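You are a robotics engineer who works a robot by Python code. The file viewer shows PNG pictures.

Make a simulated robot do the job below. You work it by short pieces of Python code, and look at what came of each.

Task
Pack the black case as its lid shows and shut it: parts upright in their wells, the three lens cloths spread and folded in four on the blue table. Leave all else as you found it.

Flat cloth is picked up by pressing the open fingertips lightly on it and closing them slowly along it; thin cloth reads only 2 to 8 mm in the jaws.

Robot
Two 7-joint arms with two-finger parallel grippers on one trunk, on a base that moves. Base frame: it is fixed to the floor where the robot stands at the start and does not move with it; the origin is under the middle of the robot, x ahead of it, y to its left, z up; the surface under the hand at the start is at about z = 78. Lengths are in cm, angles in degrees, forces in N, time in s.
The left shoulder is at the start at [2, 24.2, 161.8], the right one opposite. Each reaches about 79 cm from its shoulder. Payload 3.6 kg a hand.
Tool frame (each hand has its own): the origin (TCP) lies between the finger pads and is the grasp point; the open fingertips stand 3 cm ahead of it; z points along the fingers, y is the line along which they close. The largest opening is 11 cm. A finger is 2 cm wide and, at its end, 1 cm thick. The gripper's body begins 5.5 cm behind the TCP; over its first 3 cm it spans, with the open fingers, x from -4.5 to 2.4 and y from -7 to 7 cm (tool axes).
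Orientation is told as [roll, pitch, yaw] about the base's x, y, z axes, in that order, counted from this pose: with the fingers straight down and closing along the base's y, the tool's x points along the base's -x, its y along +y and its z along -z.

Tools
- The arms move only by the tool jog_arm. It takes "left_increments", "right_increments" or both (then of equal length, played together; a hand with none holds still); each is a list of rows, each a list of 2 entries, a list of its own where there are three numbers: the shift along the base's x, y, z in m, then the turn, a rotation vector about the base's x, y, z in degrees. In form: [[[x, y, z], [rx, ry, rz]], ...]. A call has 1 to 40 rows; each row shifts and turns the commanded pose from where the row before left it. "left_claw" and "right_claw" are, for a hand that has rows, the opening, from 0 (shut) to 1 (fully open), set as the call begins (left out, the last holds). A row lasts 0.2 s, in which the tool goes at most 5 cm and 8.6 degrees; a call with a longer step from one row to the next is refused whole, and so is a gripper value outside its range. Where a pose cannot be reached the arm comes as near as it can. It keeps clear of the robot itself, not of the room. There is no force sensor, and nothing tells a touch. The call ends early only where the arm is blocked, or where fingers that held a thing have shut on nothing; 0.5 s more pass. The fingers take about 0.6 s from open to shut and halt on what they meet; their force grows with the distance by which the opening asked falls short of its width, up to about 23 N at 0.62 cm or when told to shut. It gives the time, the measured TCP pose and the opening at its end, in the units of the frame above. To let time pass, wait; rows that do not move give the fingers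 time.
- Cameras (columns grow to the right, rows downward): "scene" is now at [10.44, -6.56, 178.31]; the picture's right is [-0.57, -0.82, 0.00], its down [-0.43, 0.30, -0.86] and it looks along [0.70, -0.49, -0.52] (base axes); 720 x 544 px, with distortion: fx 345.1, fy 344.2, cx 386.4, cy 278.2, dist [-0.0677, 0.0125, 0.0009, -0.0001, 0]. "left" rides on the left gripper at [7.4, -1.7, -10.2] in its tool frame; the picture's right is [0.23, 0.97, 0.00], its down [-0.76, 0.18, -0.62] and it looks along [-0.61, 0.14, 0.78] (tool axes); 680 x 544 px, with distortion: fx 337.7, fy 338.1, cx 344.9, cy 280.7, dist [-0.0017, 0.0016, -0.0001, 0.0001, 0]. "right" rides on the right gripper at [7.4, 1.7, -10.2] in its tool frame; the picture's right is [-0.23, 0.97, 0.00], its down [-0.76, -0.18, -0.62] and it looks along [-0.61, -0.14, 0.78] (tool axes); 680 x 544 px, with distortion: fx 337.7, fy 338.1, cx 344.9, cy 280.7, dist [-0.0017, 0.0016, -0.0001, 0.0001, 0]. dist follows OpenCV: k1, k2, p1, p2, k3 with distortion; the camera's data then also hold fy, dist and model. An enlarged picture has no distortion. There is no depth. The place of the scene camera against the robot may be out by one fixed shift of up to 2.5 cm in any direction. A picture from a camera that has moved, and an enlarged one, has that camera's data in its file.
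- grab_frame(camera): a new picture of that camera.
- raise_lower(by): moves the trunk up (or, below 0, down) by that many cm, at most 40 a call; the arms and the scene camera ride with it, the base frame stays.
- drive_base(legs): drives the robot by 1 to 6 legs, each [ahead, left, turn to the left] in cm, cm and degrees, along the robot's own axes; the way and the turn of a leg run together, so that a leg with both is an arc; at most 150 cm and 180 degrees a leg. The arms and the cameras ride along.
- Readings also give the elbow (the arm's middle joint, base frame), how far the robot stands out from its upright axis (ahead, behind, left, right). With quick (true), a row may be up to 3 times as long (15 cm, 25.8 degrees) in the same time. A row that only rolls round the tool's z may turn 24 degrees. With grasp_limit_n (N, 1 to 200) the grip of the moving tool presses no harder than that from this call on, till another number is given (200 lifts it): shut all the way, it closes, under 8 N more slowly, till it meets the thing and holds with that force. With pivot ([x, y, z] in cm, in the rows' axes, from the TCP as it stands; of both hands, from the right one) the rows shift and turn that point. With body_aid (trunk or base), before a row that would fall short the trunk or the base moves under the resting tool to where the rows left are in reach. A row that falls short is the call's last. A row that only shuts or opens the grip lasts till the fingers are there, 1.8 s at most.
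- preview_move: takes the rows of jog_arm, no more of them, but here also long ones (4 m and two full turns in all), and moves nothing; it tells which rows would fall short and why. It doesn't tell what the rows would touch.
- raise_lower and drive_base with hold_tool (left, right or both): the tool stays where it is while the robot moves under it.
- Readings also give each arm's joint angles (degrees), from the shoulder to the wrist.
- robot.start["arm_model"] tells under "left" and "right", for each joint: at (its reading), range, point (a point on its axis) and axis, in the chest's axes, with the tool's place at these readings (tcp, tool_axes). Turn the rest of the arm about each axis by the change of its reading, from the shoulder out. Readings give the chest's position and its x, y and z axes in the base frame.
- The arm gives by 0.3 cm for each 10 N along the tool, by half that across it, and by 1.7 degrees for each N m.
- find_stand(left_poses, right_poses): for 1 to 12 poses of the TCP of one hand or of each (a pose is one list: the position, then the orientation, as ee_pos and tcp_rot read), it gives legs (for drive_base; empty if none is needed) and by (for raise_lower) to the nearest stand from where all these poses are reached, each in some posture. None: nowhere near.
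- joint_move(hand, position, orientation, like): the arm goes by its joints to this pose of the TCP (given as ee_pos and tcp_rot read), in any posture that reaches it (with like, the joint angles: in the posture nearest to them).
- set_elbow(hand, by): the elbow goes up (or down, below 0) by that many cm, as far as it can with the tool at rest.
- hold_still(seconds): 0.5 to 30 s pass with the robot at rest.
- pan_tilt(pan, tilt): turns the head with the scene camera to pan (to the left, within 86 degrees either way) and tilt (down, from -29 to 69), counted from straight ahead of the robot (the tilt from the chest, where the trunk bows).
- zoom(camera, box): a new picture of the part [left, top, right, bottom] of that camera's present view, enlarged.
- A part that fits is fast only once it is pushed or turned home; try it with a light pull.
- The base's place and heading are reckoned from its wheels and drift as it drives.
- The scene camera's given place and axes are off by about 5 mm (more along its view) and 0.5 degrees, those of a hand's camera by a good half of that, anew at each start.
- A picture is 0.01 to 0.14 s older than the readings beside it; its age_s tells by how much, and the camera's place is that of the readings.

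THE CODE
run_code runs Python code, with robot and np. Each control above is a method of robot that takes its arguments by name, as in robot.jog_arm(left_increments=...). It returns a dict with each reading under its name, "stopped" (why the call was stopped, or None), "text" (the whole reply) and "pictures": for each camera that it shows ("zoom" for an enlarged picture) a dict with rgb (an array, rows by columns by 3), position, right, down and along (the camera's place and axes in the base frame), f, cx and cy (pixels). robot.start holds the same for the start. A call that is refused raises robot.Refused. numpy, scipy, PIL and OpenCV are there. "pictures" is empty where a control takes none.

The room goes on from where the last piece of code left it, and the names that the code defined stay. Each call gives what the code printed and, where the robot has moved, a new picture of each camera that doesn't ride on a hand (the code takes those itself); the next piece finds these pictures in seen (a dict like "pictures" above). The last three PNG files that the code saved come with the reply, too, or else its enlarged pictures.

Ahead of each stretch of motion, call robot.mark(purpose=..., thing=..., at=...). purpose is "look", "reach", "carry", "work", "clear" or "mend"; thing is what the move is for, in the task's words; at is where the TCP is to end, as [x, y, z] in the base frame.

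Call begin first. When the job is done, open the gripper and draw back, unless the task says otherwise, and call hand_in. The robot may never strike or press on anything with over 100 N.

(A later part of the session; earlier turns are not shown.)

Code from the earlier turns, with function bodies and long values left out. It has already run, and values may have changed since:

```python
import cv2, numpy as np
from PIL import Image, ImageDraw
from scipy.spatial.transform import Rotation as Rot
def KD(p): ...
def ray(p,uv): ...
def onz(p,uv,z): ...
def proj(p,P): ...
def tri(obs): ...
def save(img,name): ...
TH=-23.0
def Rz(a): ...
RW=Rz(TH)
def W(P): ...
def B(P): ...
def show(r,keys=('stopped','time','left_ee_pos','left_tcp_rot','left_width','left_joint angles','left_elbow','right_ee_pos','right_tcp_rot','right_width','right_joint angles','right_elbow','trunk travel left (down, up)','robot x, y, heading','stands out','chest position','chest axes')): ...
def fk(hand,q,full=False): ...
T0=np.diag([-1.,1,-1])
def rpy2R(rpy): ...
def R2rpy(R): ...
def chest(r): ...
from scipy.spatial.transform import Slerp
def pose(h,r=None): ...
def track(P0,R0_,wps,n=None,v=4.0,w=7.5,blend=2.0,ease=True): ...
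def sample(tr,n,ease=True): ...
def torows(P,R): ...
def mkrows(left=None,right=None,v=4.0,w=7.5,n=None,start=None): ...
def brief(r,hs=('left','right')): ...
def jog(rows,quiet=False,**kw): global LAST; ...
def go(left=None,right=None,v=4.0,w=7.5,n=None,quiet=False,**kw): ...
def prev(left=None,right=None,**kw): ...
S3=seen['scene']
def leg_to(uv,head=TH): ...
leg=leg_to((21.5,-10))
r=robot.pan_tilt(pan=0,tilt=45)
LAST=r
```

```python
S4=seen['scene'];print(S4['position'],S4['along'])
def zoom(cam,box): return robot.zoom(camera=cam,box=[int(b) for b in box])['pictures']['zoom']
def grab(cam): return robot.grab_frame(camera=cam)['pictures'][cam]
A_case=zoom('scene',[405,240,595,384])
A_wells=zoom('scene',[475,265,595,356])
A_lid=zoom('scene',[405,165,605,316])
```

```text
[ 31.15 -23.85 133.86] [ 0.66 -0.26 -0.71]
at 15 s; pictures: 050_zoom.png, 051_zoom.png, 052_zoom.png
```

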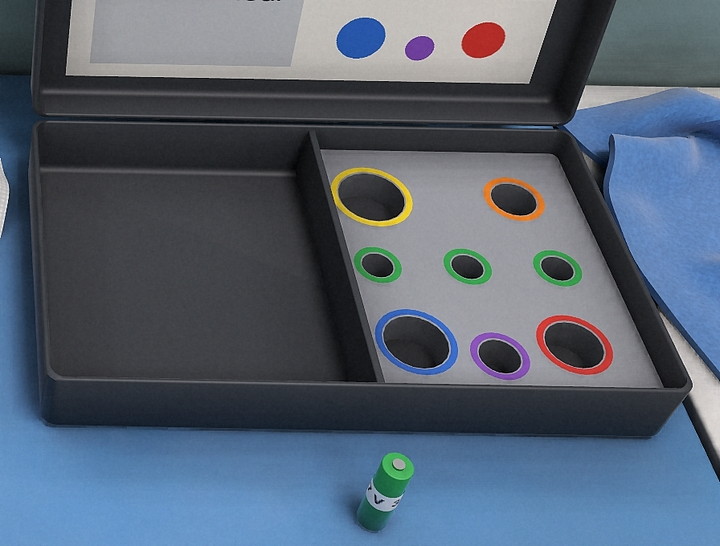

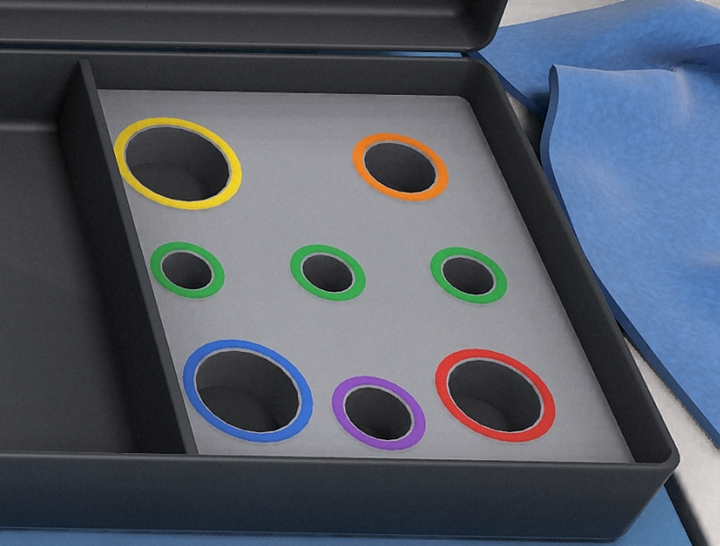

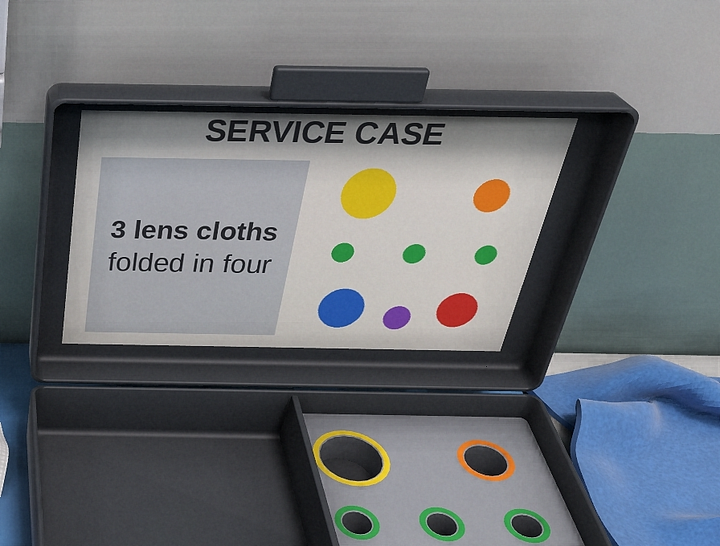

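```python
A_parts=zoom('scene',[195,340,435,521])
L1=grab('left');R1=grab('right')
save(A_parts['rgb'],'a.png');save(L1['rgb'],'b.png');save(R1['rgb'],'c.png')
```

```text
at 15 s; pictures: a.png, b.png, c.png
```

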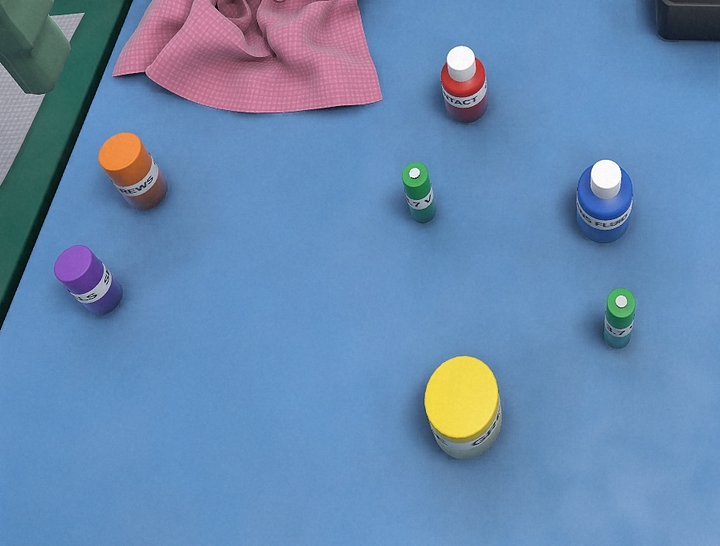

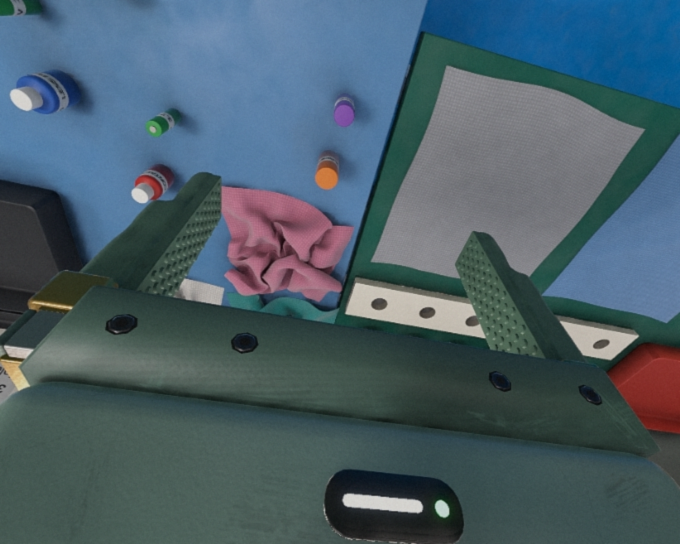

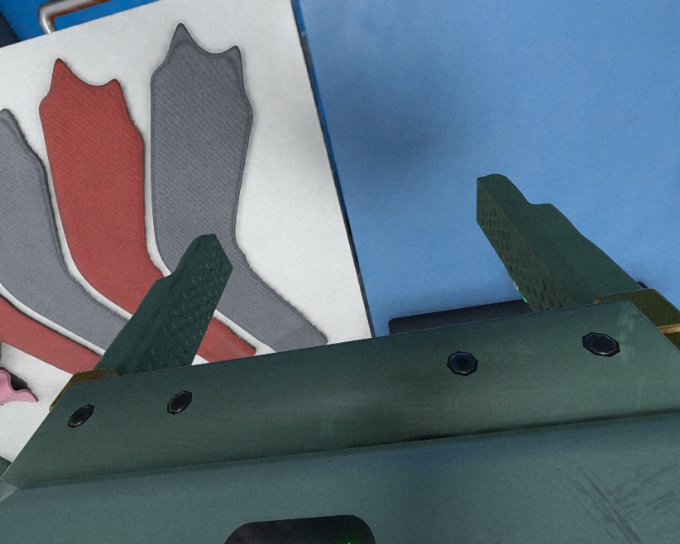

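```python
La=zoom('left',[270,80,400,200]); Lb=zoom('left',[0,40,200,215])
A_f=zoom('scene',[40,280,240,400])
```

```text
at 15 s; pictures: 056_zoom.png, 057_zoom.png, 058_zoom.png
```

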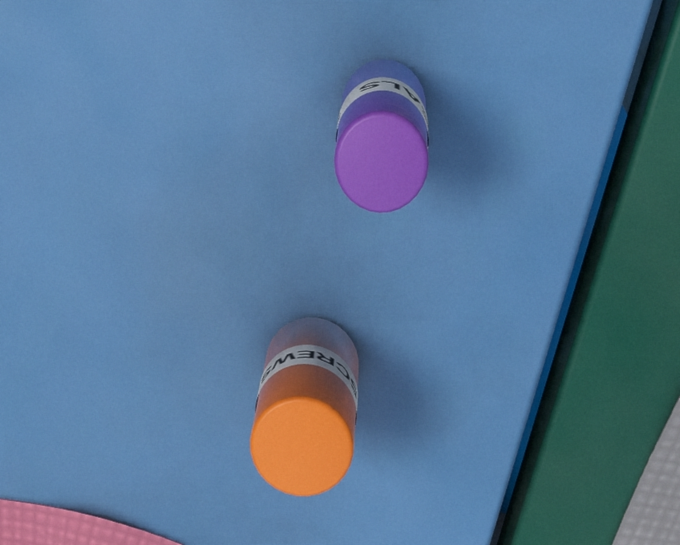

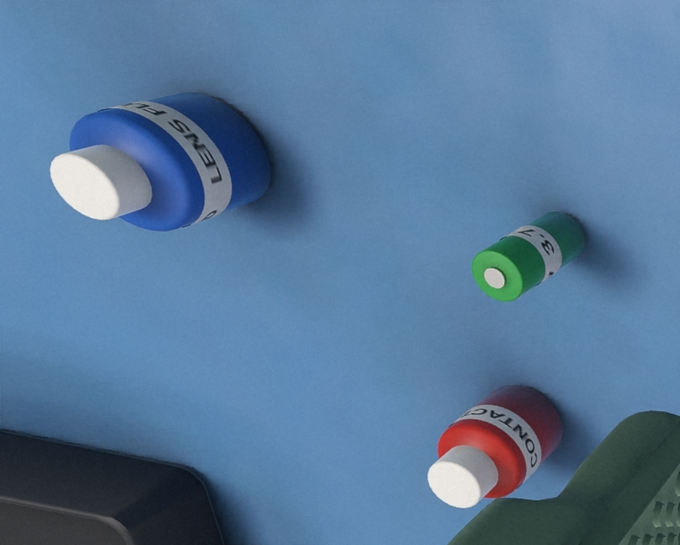

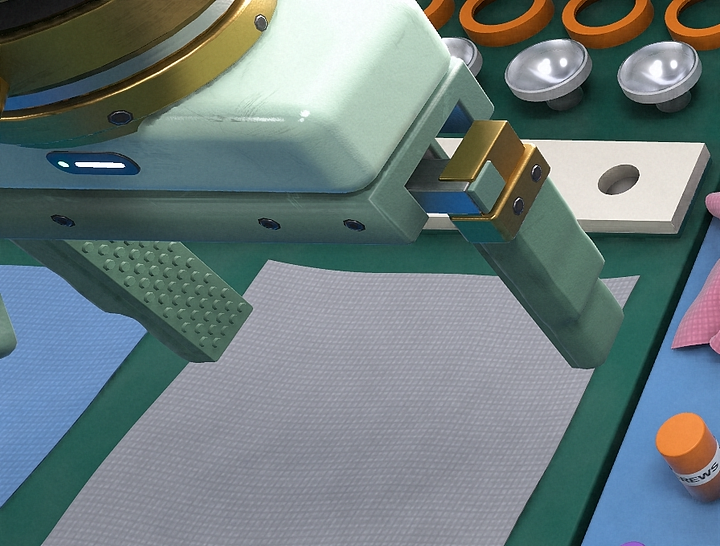

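```python
PL,RL=pose('left')
def totool(X,h='left',r=None):
    P,R=pose(h,r);return (np.array(X)-P)@R
def fromtool(X,h='left',r=None):
    P,R=pose(h,r);return np.array(X,float)@R.T+P
o=totool(L1['position'])
scr=[]
for uv in [(121,324),(244,342),(499,381),(590,395)]:
    d=ray(L1,uv)[0]@RL; t=(2.4-o[0])/d[0]; scr.append(o+t*d); print(o+t*d)
print(proj(L1,fromtool([[1,-5.5,3],[-1,-5.5,3],[1,5.5,3],[-1,5.5,3]])))
print(proj(A_f,fromtool([[1,5.5,3],[-1,5.5,3],[1,-6.5,3],[-1,-6.5,3]])))
print(proj(A_f,fromtool(scr)))
obs={'pur':[(La,(381.5,161.5)),(A_parts,(75,265))],'org':[(La,(302,446)),(A_parts,(120.5,153))],'blue':[(Lb,(85,186)),(A_parts,(606,175))],'g2':[(Lb,(494,278)),(A_parts,(414.5,173))],'red':[(Lb,(454,483)),(A_parts,(460.5,59))]}
for n,ob in obs.items():
    X,res=tri(ob);print(n,W(X),res)
```

```text
[ 2.4  -4.52 -6.23]
[ 2.4  -2.46 -6.22]
[ 2.4   2.55 -6.25]
[ 2.4   4.63 -6.26]
[[219.36 178.56]
 [219.31 221.47]
 [469.71 232.3 ]
 [451.17 267.17]]
[[247.27 341.64]
 [282.09 290.09]
 [608.47 341.22]
 [630.08 289.67]]
[[381.92 205.17]
 [304.28 205.47]
 [114.37 205.18]
 [ 35.58 205.  ]]
pur [57.54 16.67 81.35] [0.37 0.37]
org [63.48 16.3  81.8 ] [0.29 0.29]
blue [ 63.29 -11.16  81.08] [0.46 0.46]
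g2 [63.16 -0.32 80.94] [0.38 0.38]
red [70.29 -2.17 81.22] [0.3 0.3]
at 15 s; pictures: none, as the robot has not moved
```

```python
from scipy.optimize import least_squares
CAL={'scene':np.zeros(6)}
def camfix(p,c):
    # c: shift in robot-heading axes(3), rotvec in camera axes (deg)
    q=dict(p);M=np.stack([p['right'],p['down'],p['along']],1)
    U,_,Vt=np.linalg.svd(M);M=U@Vt
    M=M@Rot.from_rotvec(c[3:],degrees=True).as_matrix()
    q['right'],q['down'],q['along']=M.T
    q['position']=np.array(p['position'])+Rz(p.get('head',-21.6))@c[:3]
    return q
known=[(fromtool([2.4,-4.57,-6.24]),(354,224)),(fromtool([2.4,-2.5,-6.24]),(269,223)),(fromtool([2.4,2.5,-6.24]),(62,220))]
names=list(obs)
def f(x):
    c=x[:6];res=[]
    for X,uv in known: res+=list((proj(camfix(A_f,c),X)[0]-uv)/2.5)
    for i,n in enumerate(names):
        X=x[9+3*i:12+3*i]
        (p1,u1),(p2,u2)=obs[n]
        res+=list((proj(camfix(p1,np.r_[0,0,0,x[6:9]]),X)[0]-u1)/2)
        res+=list((proj(camfix(p2,c),X)[0]-u2)/1.5)
    res+=list(c[:3]/1.5)+list(c[3:]/0.4)+list(x[6:9]/0.25)
    return np.array(res)
x0=np.r_[np.zeros(9),np.concatenate([tri(obs[n])[0] for n in names])]
s=least_squares(f,x0);print(s.x[:9],s.fun.round(1))
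for i,n in enumerate(names): print(n,W(s.x[9+3*i:12+3*i]))
CAL['scene']=s.x[:6]
def SC(p): 
    return camfix(p,CAL['scene'])
print(np.sqrt(np.diag(np.linalg.inv(s.jac.T@s.jac))))
```

```text
[ 2.04  0.95 -1.4  -0.29 -0.14 -0.49 -0.14 -0.15  0.15] [-0.3 -0.3 -0.2 -0.2  0.6  0.4 -0.2  0.2 -0.2  0.5 -0.   0.1 -0.   0.2  0.1 -0.4  0.1 -0.5  0.  -0.   0.  -0.1 -0.   0.  -0.   0.   1.4  0.6 -0.9 -0.7 -0.4
 -1.2 -0.6 -0.6  0.6]
pur [57.86 16.51 82.03]
org [63.7  16.21 82.26]
blue [ 63.1  -10.08  82.76]
g2 [63.08  0.14 82.29]
red [69.84 -1.61 82.61]
[0.29 0.27 0.37 0.26 0.36 0.27 0.21 0.23 0.22 0.23 0.13 0.74 0.35 0.14 0.76 0.17 0.5  0.64 0.2  0.34 0.64 0.29 0.42 0.66]
at 15 s; pictures: none, as the robot has not moved
```

```python
PT={n:s.x[9+3*i:12+3*i] for i,n in enumerate(names)}
Ap=SC(A_parts)
def hsv(p): return cv2.cvtColor(np.ascontiguousarray(p['rgb'].astype(np.uint8)),cv2.COLOR_RGB2HSV).astype(int)
def circ(P):
    A=np.c_[2*P[:,0],2*P[:,1],np.ones(len(P))];b=(P[:,:2]**2).sum(1)
    s_=np.linalg.lstsq(A,b,rcond=None)[0];r=np.sqrt(s_[2]+s_[0]**2+s_[1]**2)
    return s_[:2],r,np.std(np.linalg.norm(P[:,:2]-s_[:2],axis=1))
def width(p,X,a,b): # diameter from two silhouette pixels
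    d=ray(p,[a,b]);return np.linalg.norm(X-p['position'])*np.arccos(d[0]@d[1])
Dm={'pur':width(La,PT['pur'],(335,160),(429,160)),'org':width(La,PT['org'],(250,445),(354,445)),'g2':width(Ap,PT['g2'],(402,175),(429,175)),'blue':width(Ap,PT['blue']-[0,0,2],(576.5,200),(633,200)),'red':width(Ap,PT['red']-[0,0,2],(441,80),(486,80))}
print(Dm)
for n,uv,pp in [('pur',(104,316),Ap),('org',(148,210),Ap),('g2',(423,223),Ap),('blue',(603,242),Ap),('red',(466,123),Ap),('pur',(386,59),La),('org',(316,317),La)]:
    X=PT[n];zs=np.arange(74,80,0.02)
    d=[np.linalg.norm(onz(pp,uv,z)[:2]-X[:2]) for z in zs]
    d=np.array(d);i0=np.argmin(d);i=i0+np.argmin(abs(d[i0:]-Dm[n]/2));print(n,zs[i],X[2]-zs[i])
```

```text
{'pur': np.float64(1.817495036841286), 'org': np.float64(2.2337095845348744), 'g2': np.float64(1.4250287754256827), 'blue': np.float64(3.060097004019432), 'red': np.float64(2.6585824248681207)}
pur 77.43999999999932 4.588726741950467
org 77.45999999999931 4.802411743265267
g2 77.5199999999993 4.76623284414562
blue 77.61999999999928 5.1370395174040056
red 77.4999999999993 5.114589704900112
pur 76.4799999999995 5.548726741950276
org 76.89999999999942 5.362411743265156
at 15 s; pictures: none, as the robot has not moved
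```

```python
ZT=77.4
Ac=SC(A_case);Aw=SC(A_wells);Al=SC(A_lid)
def onu(p,uv,u):
    d=W(ray(p,uv)[0]);o=W(p['position']);return o+d*(u-o[0])/d[0]
def onv(p,uv,v):
    d=W(ray(p,uv)[0]);o=W(p['position']);return o+d*(v-o[1])/d[1]
b=W(onz(Ac,[(60,426),(350,431),(640,437)],ZT));print('front bottom',b)
print('rim',onu(Ac,(360,385),b[1][0]))
zr=onu(Ac,(360,385),b[1][0])[2]
print('rim corners',W(onz(Ac,[(46,380),(694,391),(566,128),(32,121),(311,131),(381,382)],zr)))
ub=W(onz(Ac,(430,131),zr))[0];print(ub,'foam',onu(Ac,(425,152),ub), 'floor',onu(Ac,(170,172),W(onz(Ac,(170,126),zr))[0]))
def rings(p,z,minarea=150):
    H=hsv(p);out=[]
    m=((H[...,1]>75)&(H[...,2]>70)).astype(np.uint8)
    cs,hi=cv2.findContours(m,cv2.RETR_CCOMP,cv2.CHAIN_APPROX_NONE)
    for c,h in zip(cs,hi[0]):
        if cv2.contourArea(c)<minarea: continue
        P=onz(p,c[:,0,:],z);cc,r,sd=circ(P)
        if sd<0.08 and r<3: out.append((W([*cc,z]),r,sd,'in' if h[3]>=0 else 'out'))
    return out
zf=onu(Ac,(425,152),ub)[2]
for o_ in rings(Aw,zf): print(o_[0],round(o_[1],2),round(o_[2],3),o_[3])
print('holes',[round(np.linalg.norm(onz(Aw,a,zf)-onz(Aw,b_,zf)),2) for a,b_ in [((126,164),(230,164)),((364,167),(435,167)),((303,272),(352,272)),((196,390),(299,390)),((346,413),(411,413)),((449,395),(541,395))]])
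for n,uv,z in [('yel',(461.5,396.5),ZT+4.0),('g1',(621.5,301),ZT+4.8)]: print(n,W(onz(Ap,uv,z)))
print('g3',W(onz(Ac,(399,464),ZT+4.8)))
print('yel dia',width(Ap,onz(Ap,(461.5,396.5),ZT+4),(425,398),(499,398)), W(onz(Ap,(466,459),ZT)))
for v in (-15,-15.5): print('lid',onv(Al,(48,100),v),onv(Al,(30,378),v),onv(Al,(50,84),v))
```

```text
front bottom [[ 74.75 -14.46  77.4 ]
 [ 74.92 -28.98  77.4 ]
 [ 75.03 -43.41  77.4 ]]
rim [ 74.92 -28.49  81.44]
rim corners [[ 74.73 -13.48  81.44]
 [ 75.08 -44.37  81.44]
 [ 92.95 -44.05  81.44]
 [ 92.51 -13.29  81.44]
 [ 92.21 -29.29  81.44]
 [ 75.12 -29.53  81.44]]
92.43868247448813 foam [ 92.44 -36.33  79.72] floor [ 92.36 -21.76  77.6 ]
[ 78.08 -36.57  79.72] 1.43 0.011 out
[ 78.08 -36.57  79.72] 1.11 0.009 in
[ 78.91 -40.56  79.72] 1.84 0.011 out
[ 78.91 -40.55  79.72] 1.5 0.012 in
[ 78.85 -32.56  79.72] 2.04 0.011 out
[ 78.84 -32.55  79.72] 1.7 0.011 in
[ 83.91 -41.29  79.72] 1.23 0.012 out
[ 83.92 -41.29  79.72] 0.91 0.013 in
[ 83.87 -36.49  79.72] 1.23 0.012 out
[ 83.87 -36.49  79.72] 0.91 0.012 in
[ 83.84 -31.69  79.72] 1.23 0.012 out
[ 83.84 -31.69  79.72] 0.91 0.011 in
[ 88.9  -40.42  79.72] 1.65 0.013 out
[ 88.91 -40.42  79.72] 1.28 0.016 in
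[ 88.84 -32.43  79.72] 2.24 0.018 out
[ 88.84 -32.43  79.72] 1.88 0.016 in
holes [np.float64(3.75), np.float64(2.56), np.float64(1.68), np.float64(3.35), np.float64(2.1), np.float64(2.99)]
yel [52.78 -3.44 81.4 ]
g1 [ 56.95 -10.88  82.2 ]
g3 [ 70.23 -29.07  82.2 ]
yel dia 3.427260507876777 [51.11 -3.53 77.4 ]
lid [117.94 -15.    86.06] [113.34 -15.    62.23] [117.3  -15.    87.74]
lid [124.21 -15.5   82.33] [119.24 -15.5   56.59] [123.51 -15.5   84.15]
at 15 s; pictures: none, as the robot has not moved
```

```python
print('lid',onv(Al,(636,118),-44.1),onv(Al,(538,388),-44.1),onv(Al,(616,93),-44.1),onv(Al,(429,70),-32.7),onv(Al,(424,100),-32.7))
WELL={'pur':(78.08,-36.57,1.11,1.43),'red':(78.91,-40.56,1.5,1.84),'blue':(78.85,-32.56,1.7,2.04),'gR':(83.91,-41.29,.91,1.23),'gM':(83.87,-36.49,.91,1.23),'gL':(83.84,-31.69,.91,1.23),'org':(88.9,-40.42,1.28,1.65),'yel':(88.84,-32.43,1.88,2.24)}
ZF=79.72
PART={n:W(PT[n]) for n in PT}
PART.update(yel=np.array([52.78,-3.44,81.4]),g1=np.array([56.95,-10.88,82.2]),g3=np.array([70.23,-29.07,82.2]))
def Ry(a): return Rot.from_euler('y',a,degrees=True).as_matrix()
def Rx(a): return Rot.from_euler('x',a,degrees=True).as_matrix()
def ORI(yaw=0,tilt=30,spin=180): return Rz(TH+yaw)@Ry(-tilt)@Rz(spin)@T0
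def at(p,R,off=(0,0,2.0)): return (B(p)-R@np.array(off,float),R)
R30=ORI(0,30)
P0,R0_=pose('right')
path=[at([60,-40,94],ORI(0,15,90)),at([69,-29.07,88],R30)]
prev(right=path)
def pv(h,wps,start=None):
    P,R=start or pose(h);rows=[]
    for P1,R1 in wps:
        rows.append([list(map(float,(P1-P)/100)),list(map(float,Rot.from_matrix(R1@R.T).as_rotvec(degrees=True)))]);P,R=P1,R1
    print(robot.preview_move(**{h+'_increments':rows})['text'])
pv('right',path+[at([70.2,-29,81.8],R30),at([70.2,-29,88],R30),at([88.9,-40.4,88],R30),at([88.9,-40.4,82],R30),at([88.9,-40.4,88],R30),at([52.8,-3.4,88],ORI(40,30)),at([52.8,-3.4,81],ORI(40,30)),at([52.8,-3.4,88],ORI(40,30)),at([57,-11,81],ORI(30,30))])
```

```text
lid [ 96.02 -44.1   98.7 ] [ 93.01 -44.1   81.84] [ 98.72 -44.1   98.59] [ 96.37 -32.7  101.06] [ 95.78 -32.7   99.67]
every row is in reach
right hand would fall short: row 8 (row 8: the arm would meet the robot's body; short by 0.9 cm and 1.0 degrees; another posture of the arm reaches the last pose; with body_aid the robot looks for a place from which the rows are in reach)
at 15 s; pictures: scene
```

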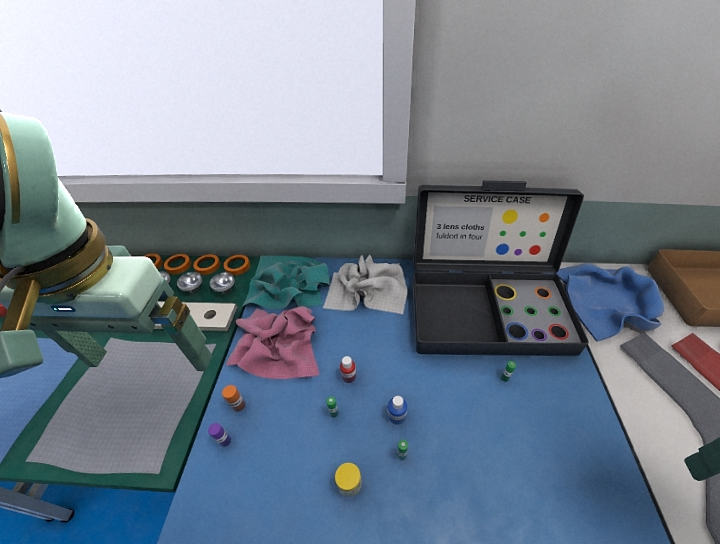

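```python
def mark(purpose,thing,P): robot.mark(purpose=purpose,thing=thing,at=[float(x) for x in P])
H=at([70.23,-29.07,88],R30)
mark('reach','green battery',at([70.23,-29.07,81.8],R30)[0])
go(right=[at([61,-38,93],ORI(0,15,90)),H],w=7.8,right_claw=0.36)
Rh=grab('right');save(Rh['rgb'],'a.png')
print(proj(Rh,B(PART['g3'])))
```

```text
!! None ["right joints allow a turn about the tool's z of: [190.0, -90.0]"]
right W [ 69.21 -29.12  89.67] rpyW [   0.2   30.  -179.7] w 3.95 q [40.0, 40.0, -48.2, 120.2, 62.3, -109.9, -88.8] elb [ 43. -52. 100.]
[[355.09 236.04]]
at 21 s; pictures: scene, a.png
```

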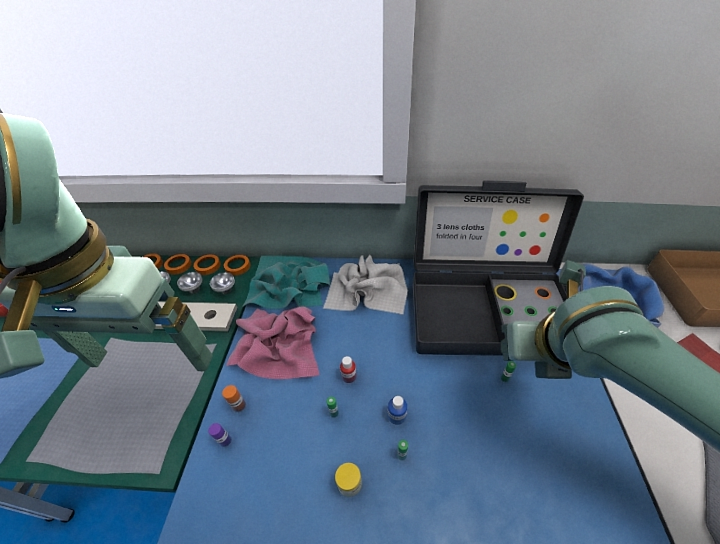

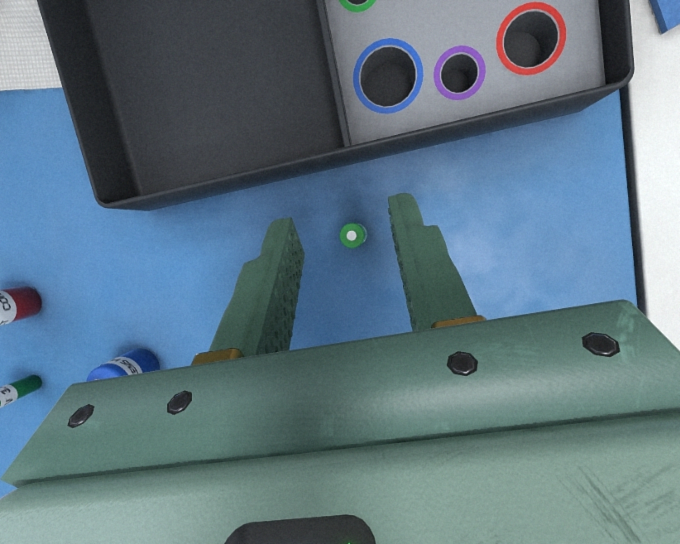

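```python
def zat(cam,P,half=60,p=None):
    p=p or grab(cam); uv=proj(p,P)[0]; Hh,Ww=p['rgb'].shape[:2]
    hy=half*Hh/Ww
    x=np.clip(uv[0],half,Ww-half);y=np.clip(uv[1],hy,Hh-hy)
    return zoom(cam,[x-half,y-hy,x+half,y+hy])
Zg=zoom('right',[260,170,440,314]);Zw=zoom('right',[330,0,590,140])
for o_ in rings(Zw,ZF)+rings(Rh,ZF,100): print(o_[0],round(o_[1],3),round(o_[2],3),o_[3])
w_=LAST['right_width']/2
print(proj(Zg,fromtool([[1,w_,3],[1,-w_,3],[-1,w_,3],[-1,-w_,3]],'right')))
o=totool(Rh['position'],'right');RR=pose('right')[1]
for uv in [(80,416),(179,403),(462,363),(601,345)]:
    d=ray(Rh,uv)[0]@RR; t=(2.4-o[0])/d[0]; print(o+t*d)
```

```text
[ 78.48 -36.83  79.72] 1.493 0.006 out
[ 78.48 -36.83  79.72] 1.152 0.006 in
[ 79.32 -32.66  79.72] 2.126 0.008 out
[ 79.32 -32.66  79.72] 1.768 0.007 in
[ 79.31 -41.    79.72] 1.911 0.007 out
[ 79.31 -41.    79.72] 1.56 0.007 in
[ 70.31 -28.61  79.72] 0.385 0.019 in
[ 78.5  -36.82  79.72] 1.475 0.016 out
[ 78.5  -36.82  79.72] 1.169 0.015 in
[ 79.33 -32.65  79.72] 2.125 0.016 out
[ 79.33 -32.65  79.72] 1.773 0.018 in
[ 79.33 -40.98  79.72] 1.901 0.015 out
[ 79.33 -40.98  79.72] 1.566 0.015 in
[[475.2  107.82]
 [136.91 180.74]
 [500.81 258.39]
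 [187.31 320.52]]
[ 2.4  -4.94 -6.64]
[ 2.4  -2.73 -6.67]
[ 2.4   2.56 -6.67]
[ 2.4   4.71 -6.7 ]
at 21 s; pictures: 065_zoom.png, 066_zoom.png
```

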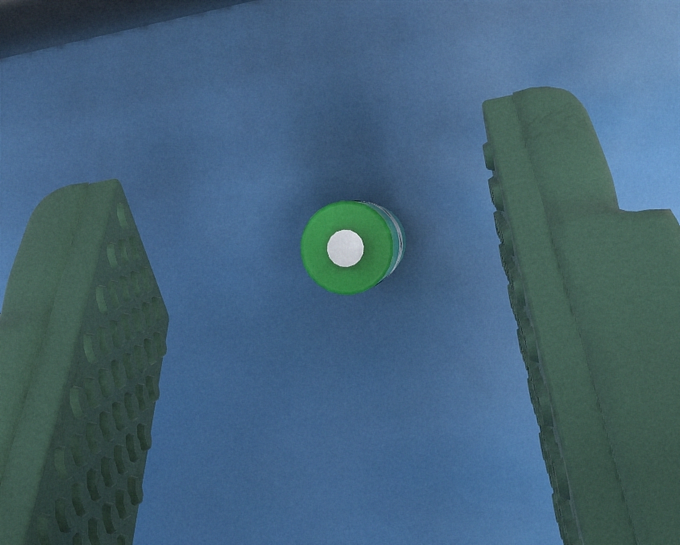

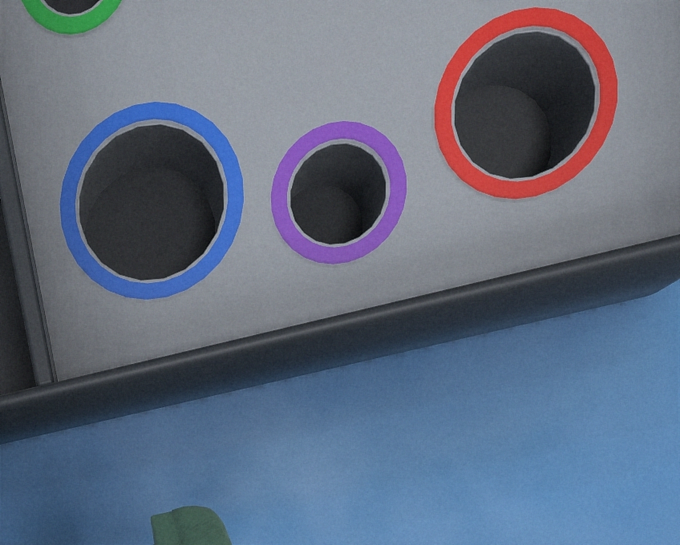

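```python
OBS=[]  # ring observations of the right camera
OBS.append((Zw,LAST));Zg_r=LAST
c=W(onz(Zg,(345,248),83.0));print(c)
go(right=[at([c[0],c[1]+0.05,82.7],R30)],v=2.5)
Rh2=grab('right');Zg2=zoom('right',[260,120,440,264]);Zw2=zoom('right',[330,0,650,120])
save(Rh2['rgb'],'a.png');save(Zg2['rgb'],'b.png')
As=zoom('scene',[470,330,560,400]);save(As['rgb'],'c.png')
```

```text
[ 70.31 -28.93  83.  ]
!! None ["right joints allow a turn about the tool's z of: [170.0, -90.0]"]
right W [ 69.28 -28.95  84.47] rpyW [ -0.4  30.  179.9] w 3.95 q [36.0, 39.3, -51.1, 114.4, 52.2, -98.4, -93.7] elb [ 42. -52.  98.]
at 22 s; pictures: scene, a.png, b.png, c.png
```

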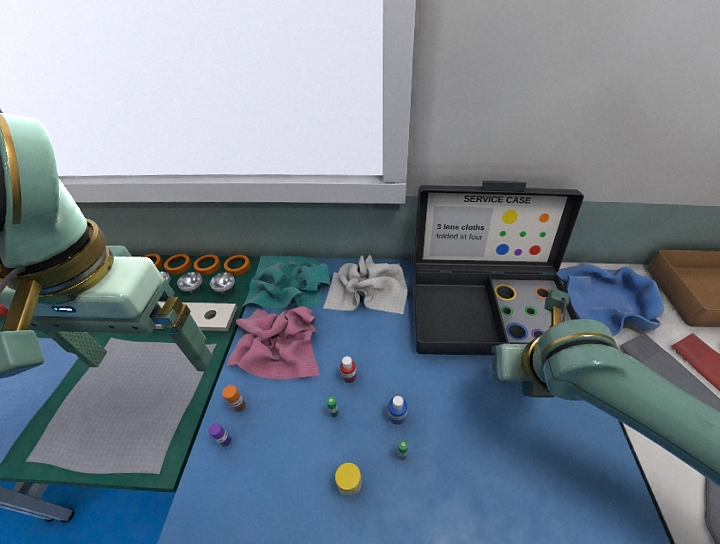

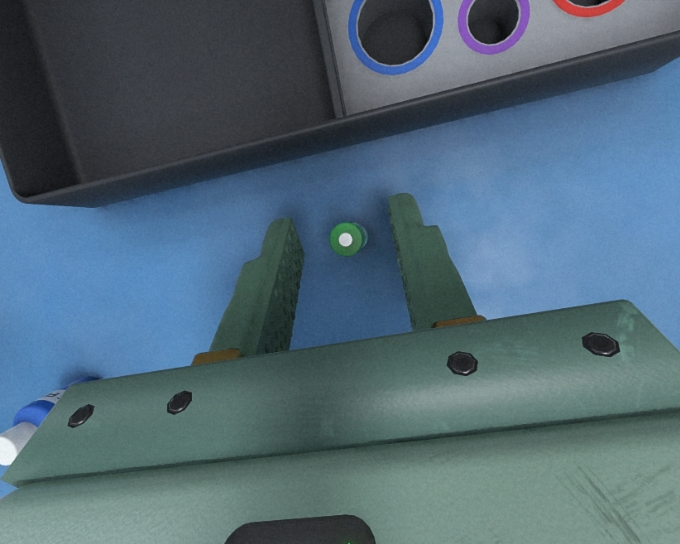

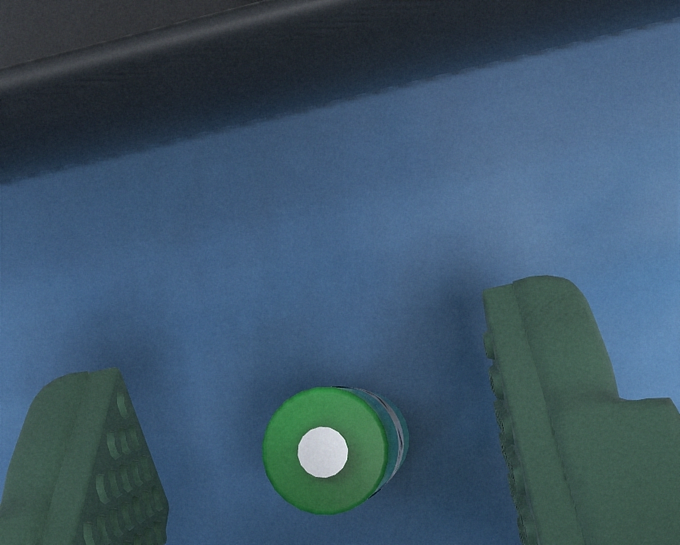

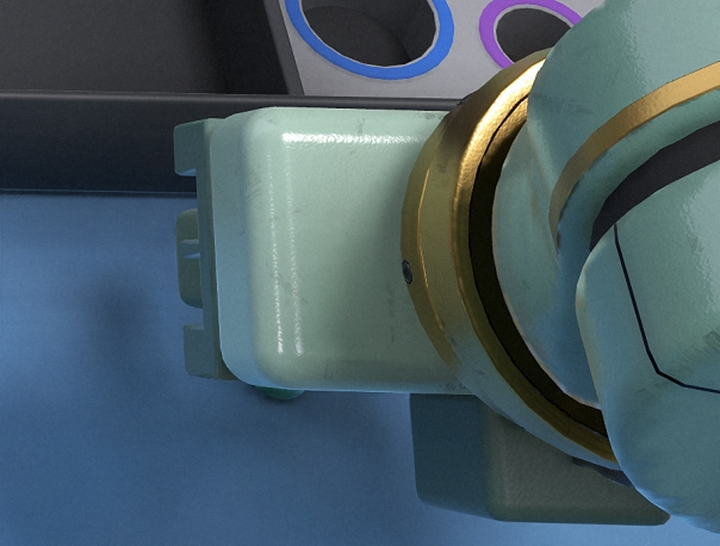

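```python
from scipy.ndimage import map_coordinates, gaussian_filter
def fkpose(h,r=None):
    r=r or LAST;c,C=chest(r);P,T=fk(h,r[h+'_joint angles']);return c+C@P,C@T
CAMT={'right':(np.array([7.4,1.7,-10.2]),None)}
for r_,p_ in((Zg_r,Rh),(LAST,Rh2)):
    P,R=pose('right',r_);P2,R2=fkpose('right',r_)
    print(W(P),R2rpy(RW.T@R),W(P2),R2rpy(RW.T@R2))
    M=np.stack([p_['right'],p_['down'],p_['along']],1)
    print(np.round((p_['position']-P)@R,3),np.round(R.T@M,4).tolist())
def edgefit(p,c,r,z,rng=0.25,sign=0,chan=None,angs=None,it=3):
    """fit horizontal circle at height z near centre c (base xy), radius r"""
    img=gaussian_filter(p['rgb'].astype(float),(1,1,0))
    c=np.array(c[:2],float)
    for k in range(it):
        a=np.radians(np.arange(0,360,4) if angs is None else angs);ds=np.linspace(-rng,rng,41)
        dirs=np.stack([np.cos(a),np.sin(a)],1)
        Pp=c+dirs[:,None,:]*(r+ds)[None,:,None]
        uv=proj(p,np.c_[Pp.reshape(-1,2),np.full(Pp.size//2,z)])
        ok=((uv[:,0]>1)&(uv[:,1]>1)&(uv[:,0]<img.shape[1]-2)&(uv[:,1]<img.shape[0]-2)).reshape(len(a),-1).all(1)
        V=np.stack([map_coordinates(img[...,ch],[uv[:,1],uv[:,0]],order=1,mode='nearest') for ch in range(3)],-1).reshape(len(a),-1,3)
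        if chan is None: g=np.linalg.norm(np.gradient(V,axis=1),axis=2)
        else: g=sign*np.gradient(chan(V),axis=1)
        i=np.clip(g.argmax(1),1,39);j=np.arange(len(a));den=(g[j,i-1]-2*g[j,i]+g[j,i+1]);den[den==0]=-1
        off=np.clip(0.5*(g[j,i-1]-g[j,i+1])/den,-1,1)
        rr=r+ds[i]+off*(ds[1]-ds[0]);E=(c+dirs*rr[:,None])[ok]
        if len(E)<15: return None
        s_=least_squares(lambda x:np.linalg.norm(E-x[:2],axis=1)-x[2],np.r_[c,r],loss='cauchy',f_scale=0.015)
        c=s_.x[:2];r=s_.x[2];rng=max(rng*0.6,0.1)
    return np.r_[c,z],r,np.median(abs(s_.fun)),len(E)
for z in (82,82.5,83,83.5):
    a=edgefit(Zg,onz(Zg,(345,248),z),0.27,z,0.1);b=edgefit(Zg2,onz(Zg2,(323,451),z),0.27,z,0.1)
    a2=edgefit(Zg,a[0],0.7,z,0.1);b2=edgefit(Zg2,b[0],0.7,z,0.1)
    print(z,W(a[0]),W(b[0]),np.round([a[1],b[1],a2[1],b2[1]],4))
sat=lambda V:(V.max(-1)-V.min(-1))
for z in (80,80.5,81,81.5):
    out=[]
    for p_,uvs in((Zw,[(152,200),(339,192)]),(Rh2,[(395,24),(494,18)])):
        for uv,r0 in zip(uvs,(2.05,1.43)):
            e=edgefit(p_,onz(p_,uv,z),r0,z,0.2,sign=-1,chan=sat);out.append((W(e[0])[:2].round(2).tolist(),round(e[1],3)))
    print(z,out)
```

```text
[ 69.21 -29.12  89.67] [   0.2   30.  -179.7] [ 69.2  -29.13  89.7 ] [   0.25   30.04 -179.79]
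[  7.37   1.68 -10.27] [[-0.2281, -0.7619, -0.6062], [0.9737, -0.1792, -0.1411], [-0.0012, -0.6224, 0.7826]]
[ 69.28 -28.95  84.47] [ -0.4  30.  179.9] [ 69.25 -28.97  84.48] [ -0.34  29.95 179.88]
[  7.38   1.64 -10.27] [[-0.2281, -0.7612, -0.6071], [0.9737, -0.1786, -0.1418], [-0.0006, -0.6235, 0.7819]]
82 [ 70.3  -28.84  82.  ] [ 70.28 -28.79  82.  ] [0.29 0.3  0.74 0.73]
82.5 [ 70.31 -28.89  82.5 ] [ 70.29 -28.85  82.5 ] [0.28 0.29 0.72 0.71]
83 [ 70.31 -28.93  83.  ] [ 70.3  -28.91  83.  ] [0.28 0.28 0.7  0.68]
83.5 [ 70.32 -28.98  83.5 ] [ 70.31 -28.98  83.5 ] [0.27 0.27 0.68 0.66]
80 [([79.21, -32.64], np.float64(2.1)), ([78.38, -36.76], np.float64(1.484)), ([79.3, -32.64], np.float64(2.121)), ([78.47, -36.8], np.float64(1.497))]
80.5 [([79.01, -32.6], np.float64(2.052)), ([78.21, -36.62], np.float64(1.45)), ([79.04, -32.58], np.float64(2.058)), ([78.24, -36.62], np.float64(1.453))]
81 [([78.82, -32.55], np.float64(2.005)), ([78.03, -36.49], np.float64(1.417)), ([78.79, -32.52], np.float64(1.996)), ([78.0, -36.44], np.float64(1.409))]
81.5 [([78.62, -32.51], np.float64(1.958)), ([77.85, -36.35], np.float64(1.384)), ([78.53, -32.47], np.float64(1.934)), ([77.77, -36.26], np.float64(1.365))]
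at 22 s; pictures: none, as the robot has not moved
```

```python
ZF=80.75;ZT=78.25
def best(h,r=None):
    P,R=pose(h,r);P2,R2=fkpose(h,r)
    Rm=Rot.from_matrix([R,R2]).mean().as_matrix()
    return (P+P2)/2,Rm
def grip(h,claw,lim=None):
    kw={h+'_claw':claw}
    if lim: kw['grasp_limit_n']=lim
    return jog({h+'_increments':[[[0,0,0],[0,0,0]]]},**kw)
def inhand(ztop,r0,rng=0.12,guess=None,angs=None):
    P,R=best('right');g=P+R@[0,0,2.0] if guess is None else guess
    g=np.r_[g[:2],ztop]
    Z=zat('right',g,70)
    return Z,g
def ringfit(p,z=None,only=None,verbose=True,off=np.zeros(2)):
    z=z or ZF;src=[];dst=[];wt=[]
    for n,(u,v,ri,ro) in WELL.items():
        if only and n not in only: continue
        e=edgefit(p,B([u+off[0],v+off[1],0]),ro,z,0.3,sign=-1,chan=sat)
        if e is None: continue
        good=e[2]<0.012 and abs(e[1]/ro-1)<0.035 and e[3]>45
        if verbose: print('  ',n,(W(e[0])[:2]-[u,v]).round(3),round(e[1]/ro,3),round(e[2],3),e[3],good)
        if good: src.append([u,v]);dst.append(W(e[0])[:2]);wt.append(e[1]/ro)
    return np.array(src),np.array(dst),np.array(wt)
mark('reach','green battery',LAST['right_ee_pos'])
grip('right',0,12)
Zi,g=inhand(82.9,0.28)
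e=edgefit(Zi,g,0.28,82.9,0.2);print(W(e[0]),e[1:])
Pg,Rg=best('right');top_t=(e[0]-Pg)@Rg;ax_t=Rg.T@[0,0,1];print(top_t,ax_t)
```

```text
!! None ["right joints allow a turn about the tool's z of: [170.0, -90.0]"]
right W [ 69.29 -28.94  84.51] rpyW [ -0.4  29.9 179.5] w 1.3 q [36.1, 39.1, -51.1, 114.4, 52.4, -98.8, -93.3] elb [ 42. -52.  98.]
[ 70.34 -28.82  82.9 ] (np.float64(0.2790993016072039), np.float64(0.0012884259190633351), 90)
[ 0.13 -0.08  1.95] [ 0.5  -0.01 -0.87]
at 24 s; pictures: scene, 075_zoom.png
```

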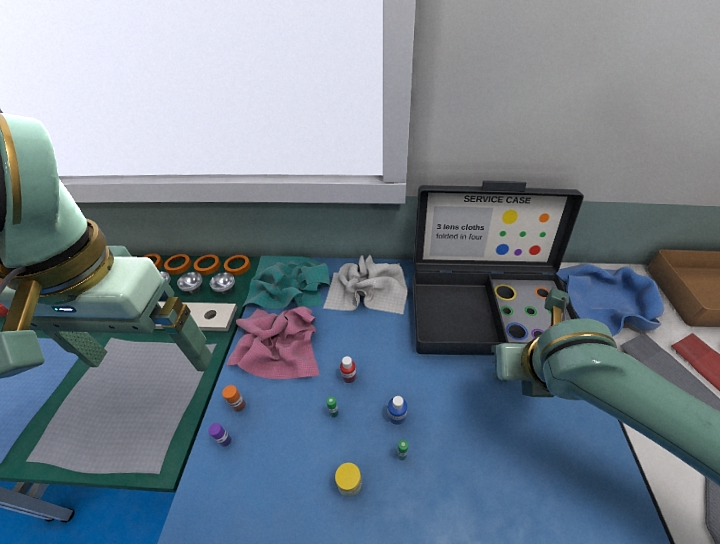

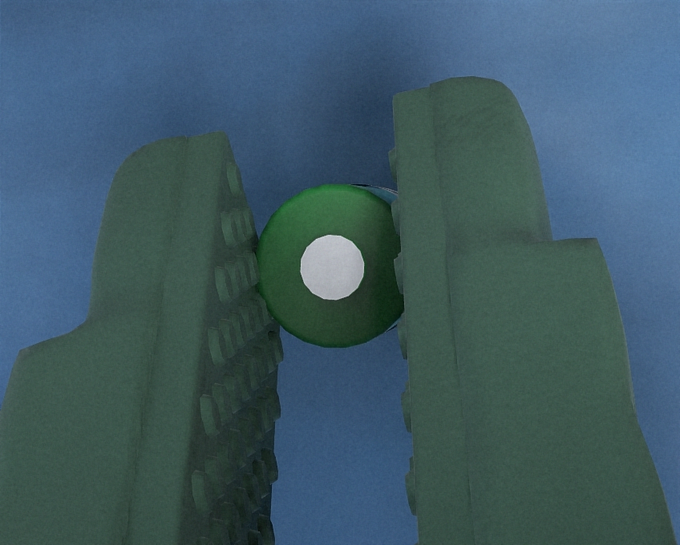

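```python
def hold_info(top,hgt):
    Pg,Rg=best('right');t=(top-Pg)@Rg;a=Rg.T@[0,0,1.];a[1]=0;a/=np.linalg.norm(a)
    return dict(top=t,ax=a,h=hgt,bot=t-hgt*a,tilt=np.degrees(np.arctan2(a[0],-a[2])))
HI=hold_info(e[0],82.9-ZT);print(HI)
def botpose(u,v,z,yaw=0): return at([u,v,z],ORI(yaw,HI['tilt']),HI['bot'])
def botnow():
    P,R=best('right');return W(P+R@HI['bot']),W(R@HI['ax'])
u,v=WELL['gR'][:2]
mark('carry','green battery',botpose(u,v,ZT+0.5)[0])
b0=botnow()[0]
go(right=[botpose(b0[0],b0[1],82.5),botpose(b0[0]+1.5,b0[1]-1.5,85),botpose(u-2,v+2,85),botpose(u,v,83.5),botpose(u,v,82)],v=3.5)
Rh=grab('right');Zw=zoom('right',[150,20,510,308]);save(Rh['rgb'],'a.png');save(Zw['rgb'],'b.png')
src,dst,wt=ringfit(Rh)
print(botnow())
```

```text
{'top': array([ 0.13, -0.08,  1.95]), 'ax': array([ 0.5 ,  0.  , -0.87]), 'h': 4.650000000000006, 'bot': array([-2.18, -0.08,  5.98]), 'tilt': np.float64(29.882977445442933)}
!! None ["right joints allow a turn about the tool's z of: [360.0, -50.0]"]
right W [ 82.76 -41.31  88.22] rpyW [   0.2   29.8 -179.7] w 1.3 q [49.6, 40.4, -41.4, 84.5, 64.2, -84.0, -127.0] elb [ 47. -53. 103.]
   pur [-0.11 -0.03] 1.025 0.067 90 False
   red [ 0.12 -0.02] 1.06 0.038 90 False
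   blue [0.23 0.07] 1.0 0.021 90 False
   gR [0.04 0.22] 1.075 0.053 90 False
   gM [0.21 0.04] 0.993 0.016 90 False
   gL [0.23 0.01] 0.998 0.008 90 True
   org [ 0.15 -0.01] 0.984 0.007 90 True
   yel [ 0.2  -0.05] 0.991 0.008 90 True
(array([ 83.85, -41.22,  81.99]), array([0., 0., 1.]))
at 26 s; pictures: scene, a.png, b.png
```

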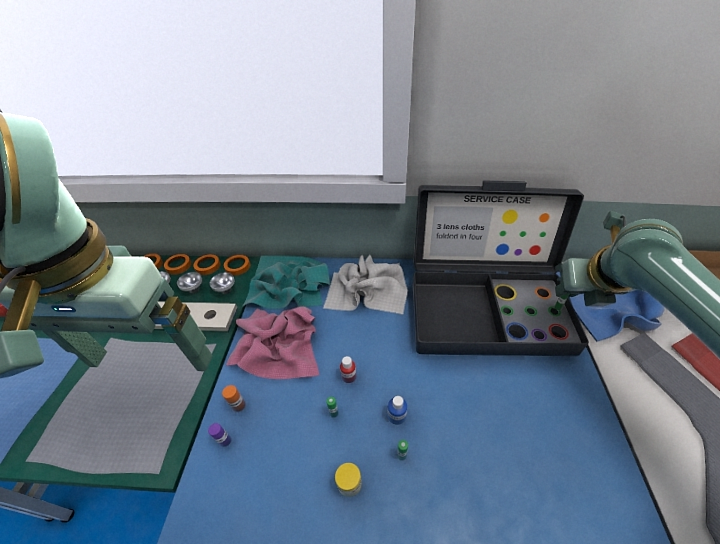

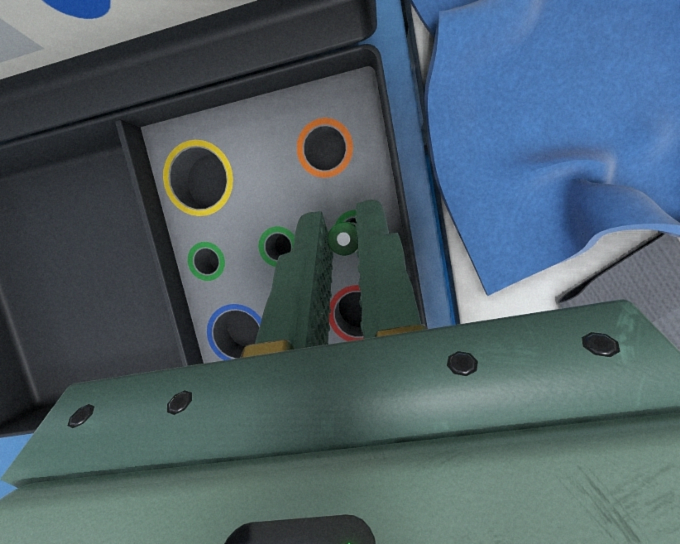

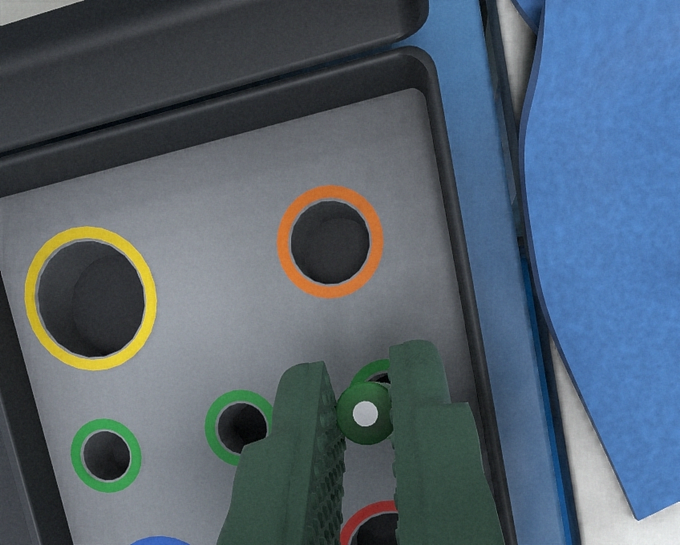

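```python
RCOL={'pur':(125,160),'red':(170,190),'blue':(100,120),'gR':(50,85),'gM':(50,85),'gL':(50,85),'org':(7,19),'yel':(21,35)}
def pattern(ps,x0=None,skip=()):
    x=np.array([0.2,0,0,ZF]) if x0 is None else np.array(x0,float)
    c0=np.array([84.,-36.5])
    def cen(n,x): return c0+x[:2]+Rz(x[2])[:2,:2]@(np.array(WELL[n][:2])-c0)
    for rng in (0.22,0.14,0.1):
        data=[]
        for p in ps:
            img=gaussian_filter(p['rgb'].astype(float),(0.8,0.8,0));Hs=hsv(p)
            for n,(u,v,ri,ro) in WELL.items():
                if n in skip: continue
                a=np.radians(np.arange(0,360,5));ds=np.linspace(-rng,rng,31);dirs=np.stack([np.cos(a),np.sin(a)],1)
                Pp=cen(n,x)+dirs[:,None,:]*(ro+ds)[None,:,None]
                uv=proj(p,B(np.c_[Pp.reshape(-1,2),np.full(Pp.size//2,x[3])])).reshape(len(a),-1,2)
                ok=((uv[...,0]>8)&(uv[...,1]>8)&(uv[...,0]<img.shape[1]-9)&(uv[...,1]<img.shape[0]-9)).all(1)
                if not ok.any(): continue
                uv=uv[ok]
                V=np.stack([map_coordinates(img[...,ch],[uv[...,1].ravel(),uv[...,0].ravel()],order=1) for ch in range(3)],-1).reshape(len(uv),-1,3)
                S=sat(V);g=-np.gradient(S,axis=1);i=g.argmax(1)
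                for k in range(len(uv)):
                    if i[k]<2 or i[k]>28: continue
                    if S[k,-1]>22 or V[k,-1].mean()<60 or S[k,max(i[k]-10,0)]<40: continue
                    gg=g[k,i[k]-1:i[k]+2];o_=0.5*(gg[0]-gg[2])/(gg[0]-2*gg[1]+gg[2]-1e-9)
                    px=uv[k,i[k]]+o_*(uv[k,i[k]+1]-uv[k,i[k]-1])/2
                    data.append((n,W(p['position']),W(ray(p,px)[0])))
        O=np.array([d[1] for d in data]);D=np.array([d[2] for d in data]);N=[d[0] for d in data];RO=np.array([WELL[n][3] for n in N])
        def res(x):
            E=(O+D*((x[3]-O[:,2])/D[:,2])[:,None])[:,:2];cs={n:cen(n,x) for n in set(N)}
            return np.r_[np.linalg.norm(E-np.array([cs[n] for n in N]),axis=1)-RO,(x[3]-ZF)*0.01,x[2]*0.01]
        s_=least_squares(res,x,loss='cauchy',f_scale=0.02);x=s_.x
    print('pattern',x.round(3).tolist(),'med',np.median(abs(s_.fun)).round(3),{n:N.count(n) for n in set(N)})
    return {n:np.r_[cen(n,x),x[3]] for n in WELL}
WC=pattern([Zw,Rh]);print(WC['gR'])
As=zoom('scene',[520,275,590,328])
e2=edgefit(Zw,fromtool(HI['top'],'right'),0.28,fromtool(HI['top'],'right')[2],0.15);print(totool(e2[0],'right'),e2[1:])
```

```text
pattern [0.2, 0.067, -0.474, 80.612] med 0.013 {'yel': 144, 'gM': 92, 'blue': 6, 'gR': 22, 'org': 144, 'red': 36, 'gL': 133}
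[ 84.07 -41.22  80.61]
[ 0.16 -0.1   1.96] (np.float64(0.28068022409676874), np.float64(0.0023267227174429694), 90)
at 26 s; pictures: 081_zoom.png
```

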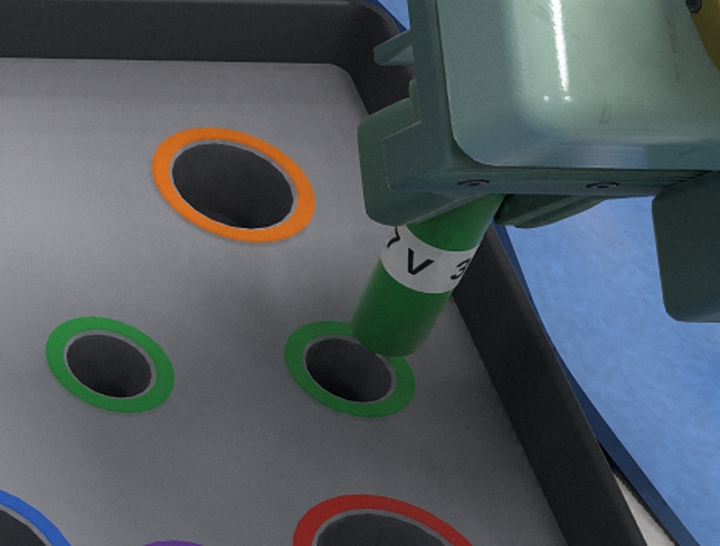

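```python
CAL['scene'][2]+=0.9
Asc=SC(As)
wc=edgefit(Asc,onz(Asc,(349.5,368.5),80.7),1.23,80.7,0.2,sign=-1,chan=sat);print(W(wc[0]),wc[1:])
def overlay(p,circles,name='a.png'):
    im=Image.fromarray(p['rgb'].astype(np.uint8));d=ImageDraw.Draw(im)
    for c,r_ in circles:
        a=np.radians(np.arange(0,361,10));uv=proj(p,np.array(c)+r_*np.c_[np.cos(a),np.sin(a),0*a])
        d.line([tuple(q) for q in uv],fill=(255,0,0),width=1)
    im.save(name)
rel=botnow()[0]-WC['gR'];print(rel)
overlay(Asc,[(wc[0]+B(rel+[0,0,dz]),0.7) for dz in (0,1.5,3)]+[(wc[0],0.84)])
```

```text
[ 83.85 -41.26  80.7 ] (np.float64(1.241151730217529), np.float64(0.004191715594112244), 90)
[-0.22 -0.    1.38]
at 26 s; pictures: a.png
```

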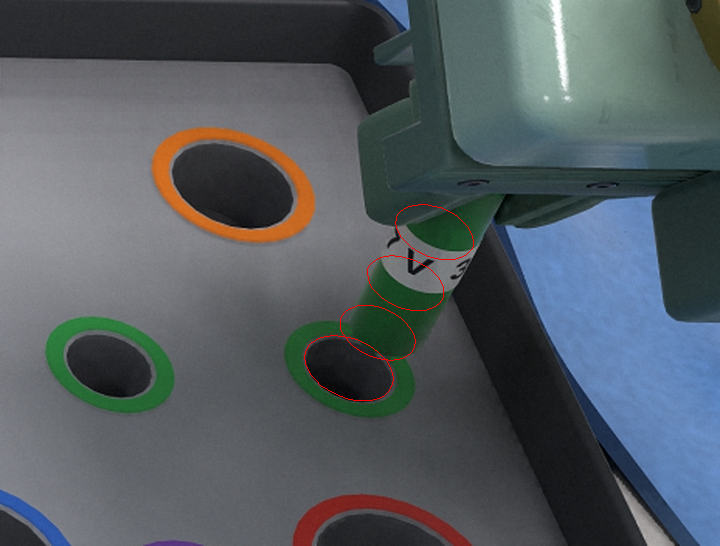

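```python
Zi=zoom('right',[290,180,410,276])
P_,R_=best('right');top=P_+R_@HI['top'];bot=P_+R_@HI['bot']
overlay(Zi,[(B(WC['gR']),1.23),(B(WC['gR']),0.84),(B(WC['gM']),1.23),(top,0.28),(top-[0,0,0.1],0.7),(bot,0.7)],'a.png')
As2=SC(zoom('scene',[540,288,580,324]))
im=Image.fromarray(As2['rgb']);im.save('b.png')
overlay(As2,[(wc[0]+B(rel+[0,0,dz]),0.7) for dz in (0,1.5,3)]+[(wc[0],0.84),(wc[0],1.24)],'c.png')
print(W(As2['position']),W(Zi['position']))
```

```text
[ 40.02  -8.78 133.39] [ 84.1  -42.92 100.79]
at 26 s; pictures: a.png, b.png, c.png
```

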